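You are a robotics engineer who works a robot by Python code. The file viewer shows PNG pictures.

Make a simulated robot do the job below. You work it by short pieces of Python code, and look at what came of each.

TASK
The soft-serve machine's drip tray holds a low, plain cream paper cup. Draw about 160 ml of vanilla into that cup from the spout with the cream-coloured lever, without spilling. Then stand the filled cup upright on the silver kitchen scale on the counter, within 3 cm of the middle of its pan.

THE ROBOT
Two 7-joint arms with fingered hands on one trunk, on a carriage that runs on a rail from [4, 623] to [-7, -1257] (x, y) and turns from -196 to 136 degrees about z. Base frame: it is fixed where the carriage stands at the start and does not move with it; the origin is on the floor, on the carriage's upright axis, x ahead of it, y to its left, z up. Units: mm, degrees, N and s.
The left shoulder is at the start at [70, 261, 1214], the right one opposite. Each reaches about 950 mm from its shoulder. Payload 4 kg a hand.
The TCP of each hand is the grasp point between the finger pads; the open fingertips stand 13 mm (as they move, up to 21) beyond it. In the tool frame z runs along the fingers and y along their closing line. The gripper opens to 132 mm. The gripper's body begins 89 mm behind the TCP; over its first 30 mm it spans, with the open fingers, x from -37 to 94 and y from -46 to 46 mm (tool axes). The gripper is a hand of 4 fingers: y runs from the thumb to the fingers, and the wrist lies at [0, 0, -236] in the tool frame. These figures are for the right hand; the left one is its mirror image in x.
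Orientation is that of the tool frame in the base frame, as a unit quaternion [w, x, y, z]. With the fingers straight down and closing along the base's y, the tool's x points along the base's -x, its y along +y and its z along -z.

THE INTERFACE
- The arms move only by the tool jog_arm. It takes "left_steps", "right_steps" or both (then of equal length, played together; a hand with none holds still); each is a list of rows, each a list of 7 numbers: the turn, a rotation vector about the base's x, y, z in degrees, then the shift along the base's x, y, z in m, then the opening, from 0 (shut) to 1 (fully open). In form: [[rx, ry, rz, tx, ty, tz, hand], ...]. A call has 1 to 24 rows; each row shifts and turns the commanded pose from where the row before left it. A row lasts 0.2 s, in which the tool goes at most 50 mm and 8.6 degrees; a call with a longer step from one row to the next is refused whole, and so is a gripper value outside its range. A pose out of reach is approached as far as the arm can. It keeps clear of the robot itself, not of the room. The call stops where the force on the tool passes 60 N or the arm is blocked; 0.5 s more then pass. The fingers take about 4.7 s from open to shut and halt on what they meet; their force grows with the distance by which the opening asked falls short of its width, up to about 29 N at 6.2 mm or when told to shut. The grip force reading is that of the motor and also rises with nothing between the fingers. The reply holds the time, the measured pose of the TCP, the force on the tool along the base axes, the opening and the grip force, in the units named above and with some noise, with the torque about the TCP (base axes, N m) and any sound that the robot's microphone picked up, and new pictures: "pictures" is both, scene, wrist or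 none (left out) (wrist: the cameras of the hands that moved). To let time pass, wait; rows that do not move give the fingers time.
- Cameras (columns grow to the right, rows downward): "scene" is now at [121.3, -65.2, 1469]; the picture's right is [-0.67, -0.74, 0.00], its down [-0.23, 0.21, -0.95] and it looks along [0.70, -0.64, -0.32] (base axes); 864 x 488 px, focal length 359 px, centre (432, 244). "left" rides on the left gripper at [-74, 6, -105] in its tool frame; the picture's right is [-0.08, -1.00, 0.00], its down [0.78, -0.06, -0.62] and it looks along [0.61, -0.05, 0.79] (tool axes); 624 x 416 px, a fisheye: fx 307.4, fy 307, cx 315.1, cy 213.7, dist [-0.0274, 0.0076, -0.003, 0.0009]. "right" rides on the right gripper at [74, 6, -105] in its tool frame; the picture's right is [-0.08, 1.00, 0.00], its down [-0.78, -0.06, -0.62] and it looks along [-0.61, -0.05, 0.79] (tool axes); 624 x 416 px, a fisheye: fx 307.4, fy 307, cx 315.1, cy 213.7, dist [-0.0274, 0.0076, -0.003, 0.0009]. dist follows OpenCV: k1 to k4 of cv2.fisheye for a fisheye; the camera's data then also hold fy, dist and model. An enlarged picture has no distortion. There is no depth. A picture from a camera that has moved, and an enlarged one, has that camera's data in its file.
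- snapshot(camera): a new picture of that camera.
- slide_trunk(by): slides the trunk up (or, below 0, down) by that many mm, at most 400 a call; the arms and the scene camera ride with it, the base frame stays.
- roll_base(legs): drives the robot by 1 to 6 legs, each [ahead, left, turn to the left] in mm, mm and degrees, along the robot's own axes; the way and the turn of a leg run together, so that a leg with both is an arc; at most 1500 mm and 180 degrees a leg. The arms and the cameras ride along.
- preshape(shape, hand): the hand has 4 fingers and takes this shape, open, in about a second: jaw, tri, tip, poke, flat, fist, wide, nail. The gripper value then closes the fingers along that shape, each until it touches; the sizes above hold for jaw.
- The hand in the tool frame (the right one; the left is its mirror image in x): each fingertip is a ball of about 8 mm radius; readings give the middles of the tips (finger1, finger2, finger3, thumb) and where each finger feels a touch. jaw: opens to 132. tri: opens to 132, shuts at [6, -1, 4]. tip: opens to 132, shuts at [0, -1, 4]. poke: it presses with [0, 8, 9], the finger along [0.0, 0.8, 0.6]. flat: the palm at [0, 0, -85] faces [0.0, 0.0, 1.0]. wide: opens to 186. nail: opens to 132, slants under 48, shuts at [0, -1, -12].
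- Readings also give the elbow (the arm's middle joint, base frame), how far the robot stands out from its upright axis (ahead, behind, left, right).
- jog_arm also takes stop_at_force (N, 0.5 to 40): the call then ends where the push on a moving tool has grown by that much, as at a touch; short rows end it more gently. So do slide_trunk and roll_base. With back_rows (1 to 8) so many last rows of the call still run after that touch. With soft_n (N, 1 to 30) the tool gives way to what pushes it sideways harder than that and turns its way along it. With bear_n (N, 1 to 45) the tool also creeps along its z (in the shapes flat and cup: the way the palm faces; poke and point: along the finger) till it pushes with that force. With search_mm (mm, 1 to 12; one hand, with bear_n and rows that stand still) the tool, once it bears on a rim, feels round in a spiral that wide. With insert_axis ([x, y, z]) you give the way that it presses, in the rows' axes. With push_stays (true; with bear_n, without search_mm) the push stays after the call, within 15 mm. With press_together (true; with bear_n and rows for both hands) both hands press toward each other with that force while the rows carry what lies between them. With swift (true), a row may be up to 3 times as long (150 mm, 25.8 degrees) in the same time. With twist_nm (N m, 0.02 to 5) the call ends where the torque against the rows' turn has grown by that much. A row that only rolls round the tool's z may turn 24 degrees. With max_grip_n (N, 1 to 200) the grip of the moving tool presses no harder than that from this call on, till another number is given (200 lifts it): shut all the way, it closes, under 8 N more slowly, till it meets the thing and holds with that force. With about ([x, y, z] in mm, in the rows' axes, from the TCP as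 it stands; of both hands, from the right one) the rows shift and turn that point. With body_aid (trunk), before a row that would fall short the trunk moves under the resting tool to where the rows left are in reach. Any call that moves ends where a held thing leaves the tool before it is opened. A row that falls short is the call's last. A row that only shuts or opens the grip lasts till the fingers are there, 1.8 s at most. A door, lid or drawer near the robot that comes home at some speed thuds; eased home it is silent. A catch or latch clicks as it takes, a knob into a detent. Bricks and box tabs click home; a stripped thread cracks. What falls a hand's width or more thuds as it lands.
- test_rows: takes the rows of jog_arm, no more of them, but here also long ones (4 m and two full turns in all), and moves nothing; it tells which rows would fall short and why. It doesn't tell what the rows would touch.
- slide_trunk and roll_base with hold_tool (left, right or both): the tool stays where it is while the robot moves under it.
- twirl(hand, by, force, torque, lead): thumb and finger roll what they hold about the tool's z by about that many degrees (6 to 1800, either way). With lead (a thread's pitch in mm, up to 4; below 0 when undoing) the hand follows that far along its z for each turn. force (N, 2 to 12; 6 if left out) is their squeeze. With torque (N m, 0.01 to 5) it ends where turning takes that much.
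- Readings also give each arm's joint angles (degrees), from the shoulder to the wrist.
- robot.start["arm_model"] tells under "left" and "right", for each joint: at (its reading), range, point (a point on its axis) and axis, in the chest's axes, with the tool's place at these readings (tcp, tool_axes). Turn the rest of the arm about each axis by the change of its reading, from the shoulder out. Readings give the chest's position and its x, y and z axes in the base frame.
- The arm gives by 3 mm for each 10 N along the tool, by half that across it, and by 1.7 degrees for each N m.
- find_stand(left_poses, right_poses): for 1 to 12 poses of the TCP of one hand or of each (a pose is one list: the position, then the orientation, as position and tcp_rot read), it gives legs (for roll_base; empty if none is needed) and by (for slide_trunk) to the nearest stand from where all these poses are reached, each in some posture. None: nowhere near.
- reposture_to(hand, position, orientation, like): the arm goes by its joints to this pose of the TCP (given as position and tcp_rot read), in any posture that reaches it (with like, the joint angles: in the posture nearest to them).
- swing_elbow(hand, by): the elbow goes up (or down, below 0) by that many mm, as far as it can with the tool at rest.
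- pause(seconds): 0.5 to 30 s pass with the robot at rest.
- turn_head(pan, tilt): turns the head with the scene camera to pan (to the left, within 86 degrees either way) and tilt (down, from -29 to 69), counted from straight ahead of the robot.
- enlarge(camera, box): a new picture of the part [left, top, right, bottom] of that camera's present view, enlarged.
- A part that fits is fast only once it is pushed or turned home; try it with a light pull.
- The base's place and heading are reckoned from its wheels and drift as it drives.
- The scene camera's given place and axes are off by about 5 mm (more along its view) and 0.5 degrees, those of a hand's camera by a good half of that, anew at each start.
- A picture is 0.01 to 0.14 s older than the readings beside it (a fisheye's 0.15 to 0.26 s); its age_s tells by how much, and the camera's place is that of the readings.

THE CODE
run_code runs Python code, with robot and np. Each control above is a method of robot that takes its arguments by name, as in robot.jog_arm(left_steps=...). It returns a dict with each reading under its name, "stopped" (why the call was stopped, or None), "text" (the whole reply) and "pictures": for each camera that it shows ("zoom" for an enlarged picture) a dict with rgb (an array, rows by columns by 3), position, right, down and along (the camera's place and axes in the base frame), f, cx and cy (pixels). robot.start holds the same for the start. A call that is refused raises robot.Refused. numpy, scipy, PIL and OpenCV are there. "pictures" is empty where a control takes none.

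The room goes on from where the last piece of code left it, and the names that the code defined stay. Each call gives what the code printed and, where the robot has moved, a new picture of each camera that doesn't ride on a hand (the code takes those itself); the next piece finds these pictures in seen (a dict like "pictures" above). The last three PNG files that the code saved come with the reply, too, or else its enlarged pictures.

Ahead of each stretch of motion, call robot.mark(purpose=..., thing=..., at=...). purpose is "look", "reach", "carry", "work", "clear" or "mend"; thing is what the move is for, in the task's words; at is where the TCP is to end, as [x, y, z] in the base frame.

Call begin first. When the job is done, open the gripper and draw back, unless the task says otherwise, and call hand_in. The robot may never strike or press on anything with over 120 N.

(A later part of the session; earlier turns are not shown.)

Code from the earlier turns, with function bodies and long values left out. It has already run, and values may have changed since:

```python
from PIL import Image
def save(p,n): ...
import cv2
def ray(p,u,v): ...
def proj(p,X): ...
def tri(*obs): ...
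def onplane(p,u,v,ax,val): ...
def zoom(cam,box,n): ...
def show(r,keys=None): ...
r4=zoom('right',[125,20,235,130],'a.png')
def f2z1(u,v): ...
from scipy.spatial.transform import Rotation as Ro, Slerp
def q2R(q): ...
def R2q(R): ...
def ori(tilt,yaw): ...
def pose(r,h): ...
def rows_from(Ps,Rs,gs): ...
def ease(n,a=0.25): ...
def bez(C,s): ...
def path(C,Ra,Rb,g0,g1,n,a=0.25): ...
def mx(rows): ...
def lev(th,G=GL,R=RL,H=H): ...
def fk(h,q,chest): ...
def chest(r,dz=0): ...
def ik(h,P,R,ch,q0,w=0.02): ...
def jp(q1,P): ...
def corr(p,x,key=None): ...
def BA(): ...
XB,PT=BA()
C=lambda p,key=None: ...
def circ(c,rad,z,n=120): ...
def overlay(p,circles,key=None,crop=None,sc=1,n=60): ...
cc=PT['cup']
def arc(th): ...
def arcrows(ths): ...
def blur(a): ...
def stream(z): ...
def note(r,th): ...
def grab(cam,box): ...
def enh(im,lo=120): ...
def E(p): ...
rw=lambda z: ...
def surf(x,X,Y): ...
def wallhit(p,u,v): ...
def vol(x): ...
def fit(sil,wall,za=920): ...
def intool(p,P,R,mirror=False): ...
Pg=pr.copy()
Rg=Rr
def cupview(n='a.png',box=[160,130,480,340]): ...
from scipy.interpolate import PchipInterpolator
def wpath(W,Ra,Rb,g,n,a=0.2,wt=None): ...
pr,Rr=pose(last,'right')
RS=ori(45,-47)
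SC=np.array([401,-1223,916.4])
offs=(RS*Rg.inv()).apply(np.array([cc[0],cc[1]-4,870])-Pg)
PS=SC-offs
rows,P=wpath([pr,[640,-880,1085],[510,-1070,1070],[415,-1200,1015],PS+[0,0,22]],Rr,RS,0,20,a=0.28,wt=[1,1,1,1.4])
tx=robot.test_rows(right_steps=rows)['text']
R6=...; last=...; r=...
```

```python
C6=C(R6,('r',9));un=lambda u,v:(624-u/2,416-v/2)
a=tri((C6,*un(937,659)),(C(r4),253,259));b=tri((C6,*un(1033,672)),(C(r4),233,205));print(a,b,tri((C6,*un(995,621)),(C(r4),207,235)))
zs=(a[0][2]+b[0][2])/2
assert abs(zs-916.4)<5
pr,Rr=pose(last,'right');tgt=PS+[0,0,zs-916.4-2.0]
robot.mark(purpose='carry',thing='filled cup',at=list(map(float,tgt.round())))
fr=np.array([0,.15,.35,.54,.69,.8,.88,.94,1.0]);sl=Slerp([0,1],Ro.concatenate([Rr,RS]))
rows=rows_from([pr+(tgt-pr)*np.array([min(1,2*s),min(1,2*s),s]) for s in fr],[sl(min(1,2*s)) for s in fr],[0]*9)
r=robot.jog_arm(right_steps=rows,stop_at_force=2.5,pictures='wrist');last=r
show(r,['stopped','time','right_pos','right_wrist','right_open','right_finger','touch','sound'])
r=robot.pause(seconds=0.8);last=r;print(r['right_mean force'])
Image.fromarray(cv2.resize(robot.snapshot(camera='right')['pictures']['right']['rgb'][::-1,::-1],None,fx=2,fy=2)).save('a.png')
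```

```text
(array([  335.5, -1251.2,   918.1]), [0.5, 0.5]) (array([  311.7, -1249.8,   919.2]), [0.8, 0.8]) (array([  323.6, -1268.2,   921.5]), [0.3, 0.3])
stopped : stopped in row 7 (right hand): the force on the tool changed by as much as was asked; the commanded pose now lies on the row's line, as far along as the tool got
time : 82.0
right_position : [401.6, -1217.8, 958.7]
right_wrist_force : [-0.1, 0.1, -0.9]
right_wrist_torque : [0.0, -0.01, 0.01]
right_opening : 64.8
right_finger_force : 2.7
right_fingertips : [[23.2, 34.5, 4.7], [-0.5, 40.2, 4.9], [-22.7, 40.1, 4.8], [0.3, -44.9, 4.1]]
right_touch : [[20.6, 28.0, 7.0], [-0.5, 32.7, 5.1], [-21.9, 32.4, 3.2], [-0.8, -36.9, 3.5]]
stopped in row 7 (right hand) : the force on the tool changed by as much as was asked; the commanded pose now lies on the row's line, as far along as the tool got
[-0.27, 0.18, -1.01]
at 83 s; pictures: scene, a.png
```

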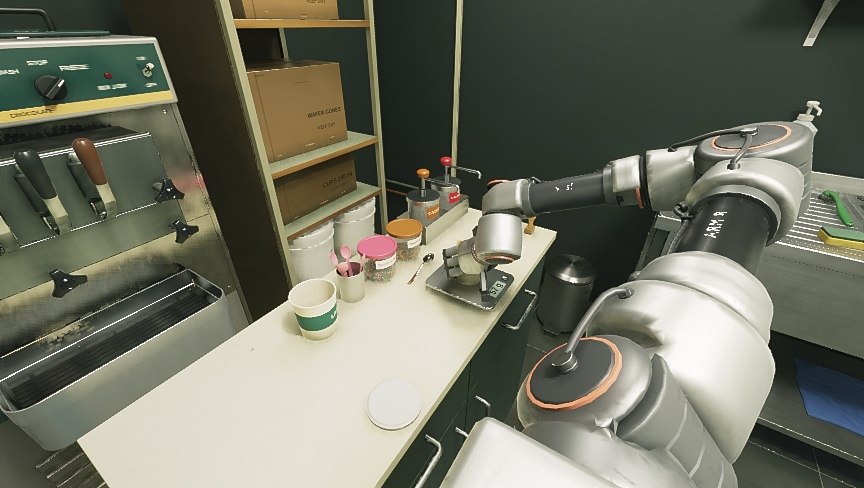

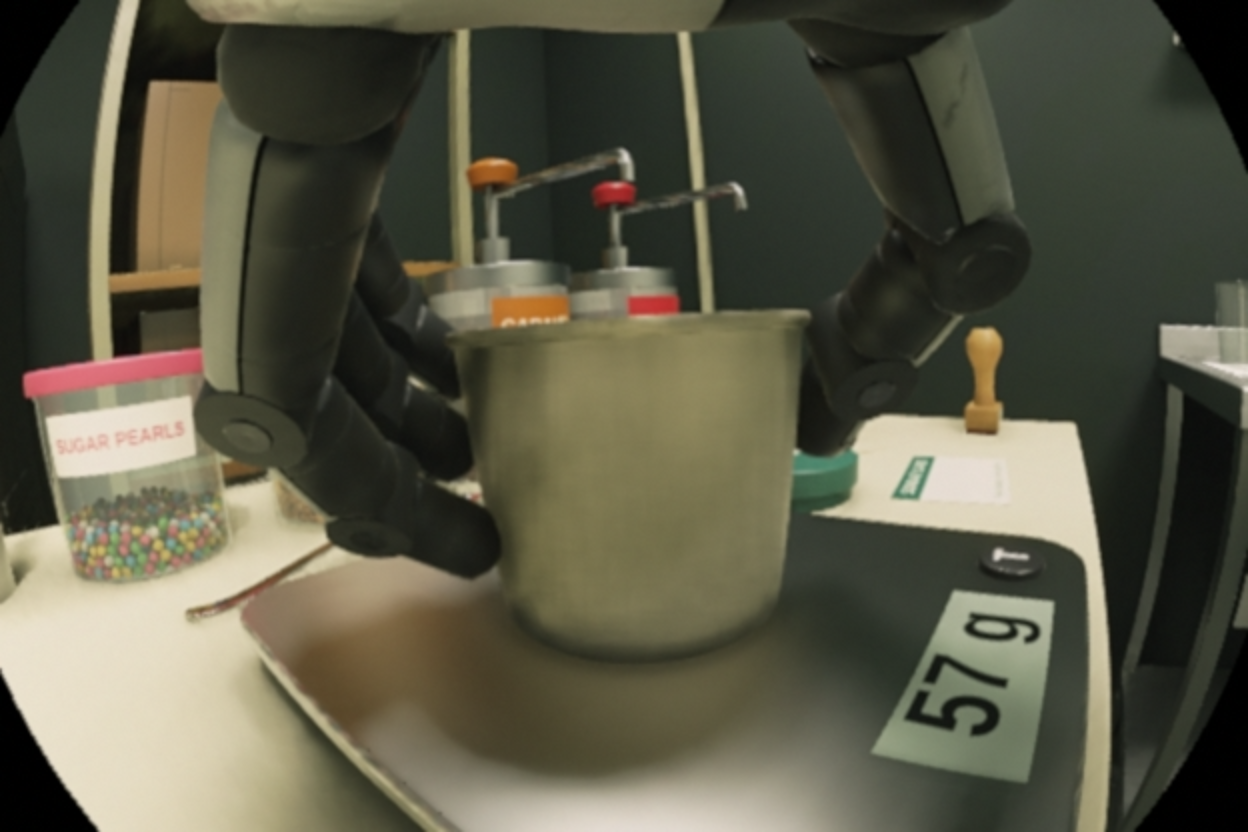

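```python
robot.mark(purpose='clear',thing='filled cup',at=[330,-1130,1090])
r=robot.jog_arm(right_steps=[[0,0,0,0,0,0,0.88]]);last=r
show(r,['stopped','time','right_pos','right_wrist','right_open','right_finger','touch','sound'])
r=robot.pause(seconds=1.5);last=r;print(r['right_mean force'],r['right_opening'])
R7=robot.snapshot(camera='right')['pictures']['right']
Image.fromarray(overlay(R7,[(SC,35.7,919,(0,0,255)),(SC,44.6,979,(255,0,0))],('r',9),sc=2)[::-1,::-1]).save('a.png')
```

```text
stopped : None
time : 84.5
right_position : [401.1, -1217.7, 959.9]
right_wrist_force : [-0.5, -1.5, 0.1]
right_wrist_torque : [0.02, 0.01, -0.01]
right_opening : 115.6
right_finger_force : 0.0
right_fingertips : [[22.2, 66.1, 5.4], [-0.3, 65.8, 4.9], [-23.1, 65.5, 4.9], [0.2, -66.4, 2.6]]
[-0.22, -0.16, 0.07] 115.6
at 86 s; pictures: scene, a.png
```

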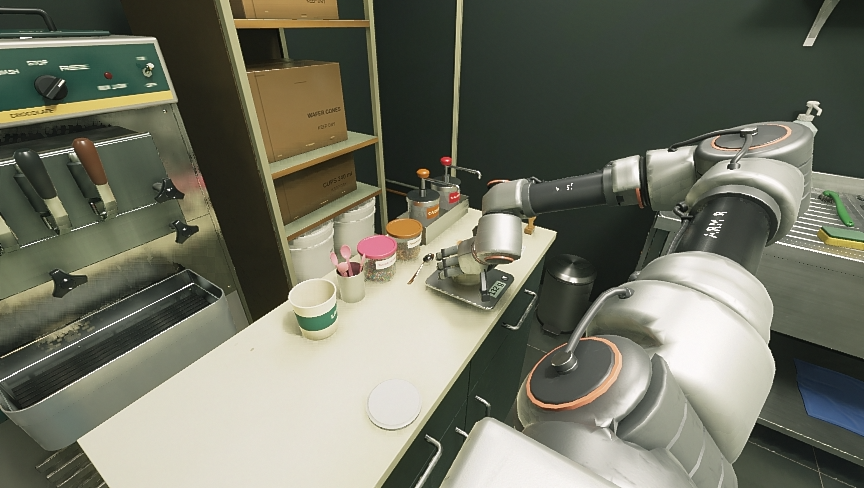

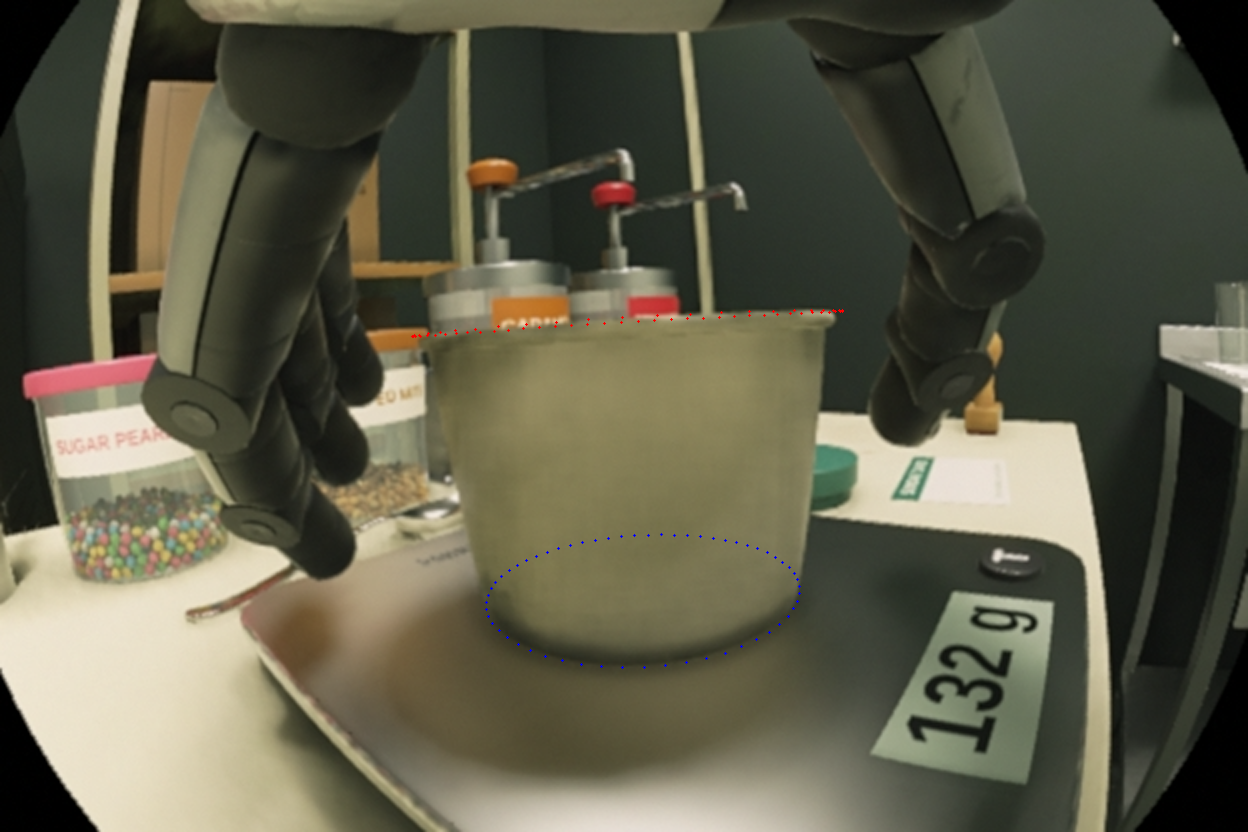

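```python
pr,Rr=pose(last,'right')
end=np.array([385,-1185,1150.])
rows=path([pr,pr-Rr.apply([0,0,70])+[0,0,25],end],Rr,Rr,0.9,1,8)
tx=robot.test_rows(right_steps=rows)['text'];print(mx(rows),tx)
if tx.startswith('every'):
    robot.mark(purpose='clear',thing='filled cup',at=list(map(float,end)))
    r=robot.jog_arm(right_steps=rows,pictures='wrist');last=r
    show(r,['stopped','time','right_pos','right_wrist','right_open','touch','sound'])
    sF=zoom('scene',[415,245,535,318],'a.png')
    Cs=C(sF,('s',9));print(proj(Cs,[[401,-1223,979]]))
    zoom('scene',[0,30,260,450],'b.png')
    zoom('left',[280,40,550,260],'c.png')
```

```text
(np.float64(0.0), np.float64(35.2)) every row is in reach
right fingertips at the last pose, as now bent (base frame): [[425.0, -1131.0, 1129.0], [436.0, -1143.0, 1145.0], [447.0, -1155.0, 1162.0], [337.0, -1234.0, 1147.0]]
stopped : None
time : 88.0
right_position : [385.1, -1186.6, 1149.2]
right_wrist_force : [-0.3, 0.1, -0.3]
right_wrist_torque : [-0.01, 0.0, 0.01]
right_opening : 130.3
[[391.51513404  73.88505892]]
at 88 s; pictures: scene, a.png, b.png, c.png
```

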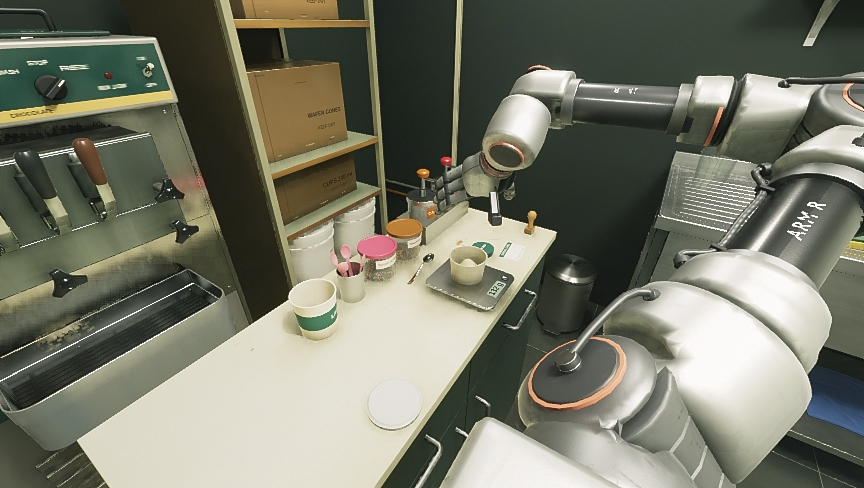

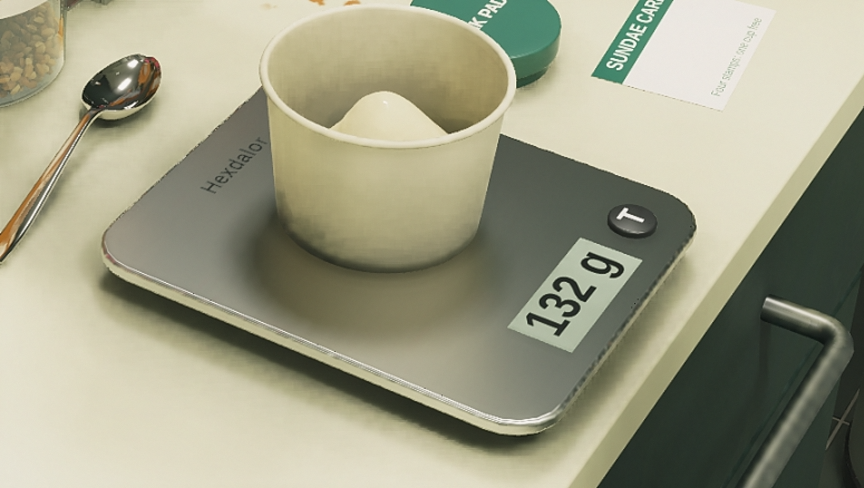

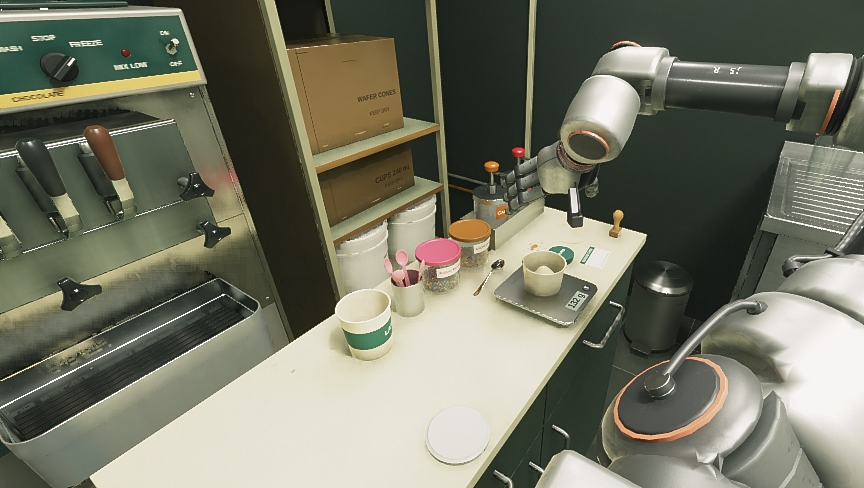

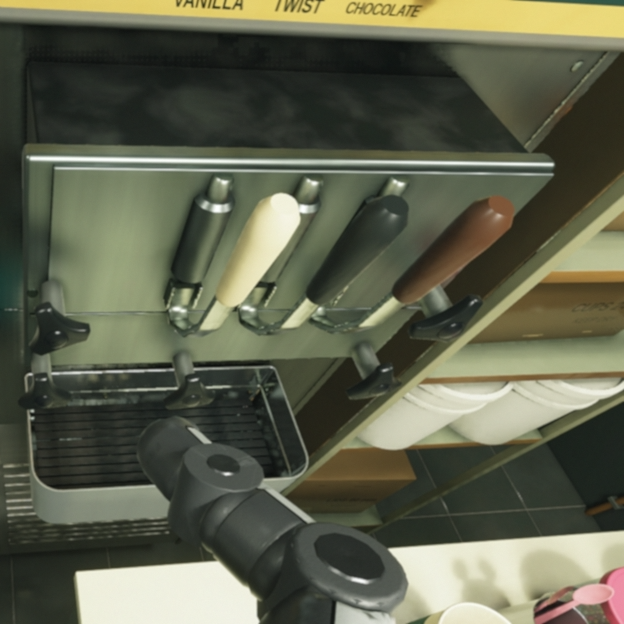

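Request:
hand_in()

```text
Handed in.
```

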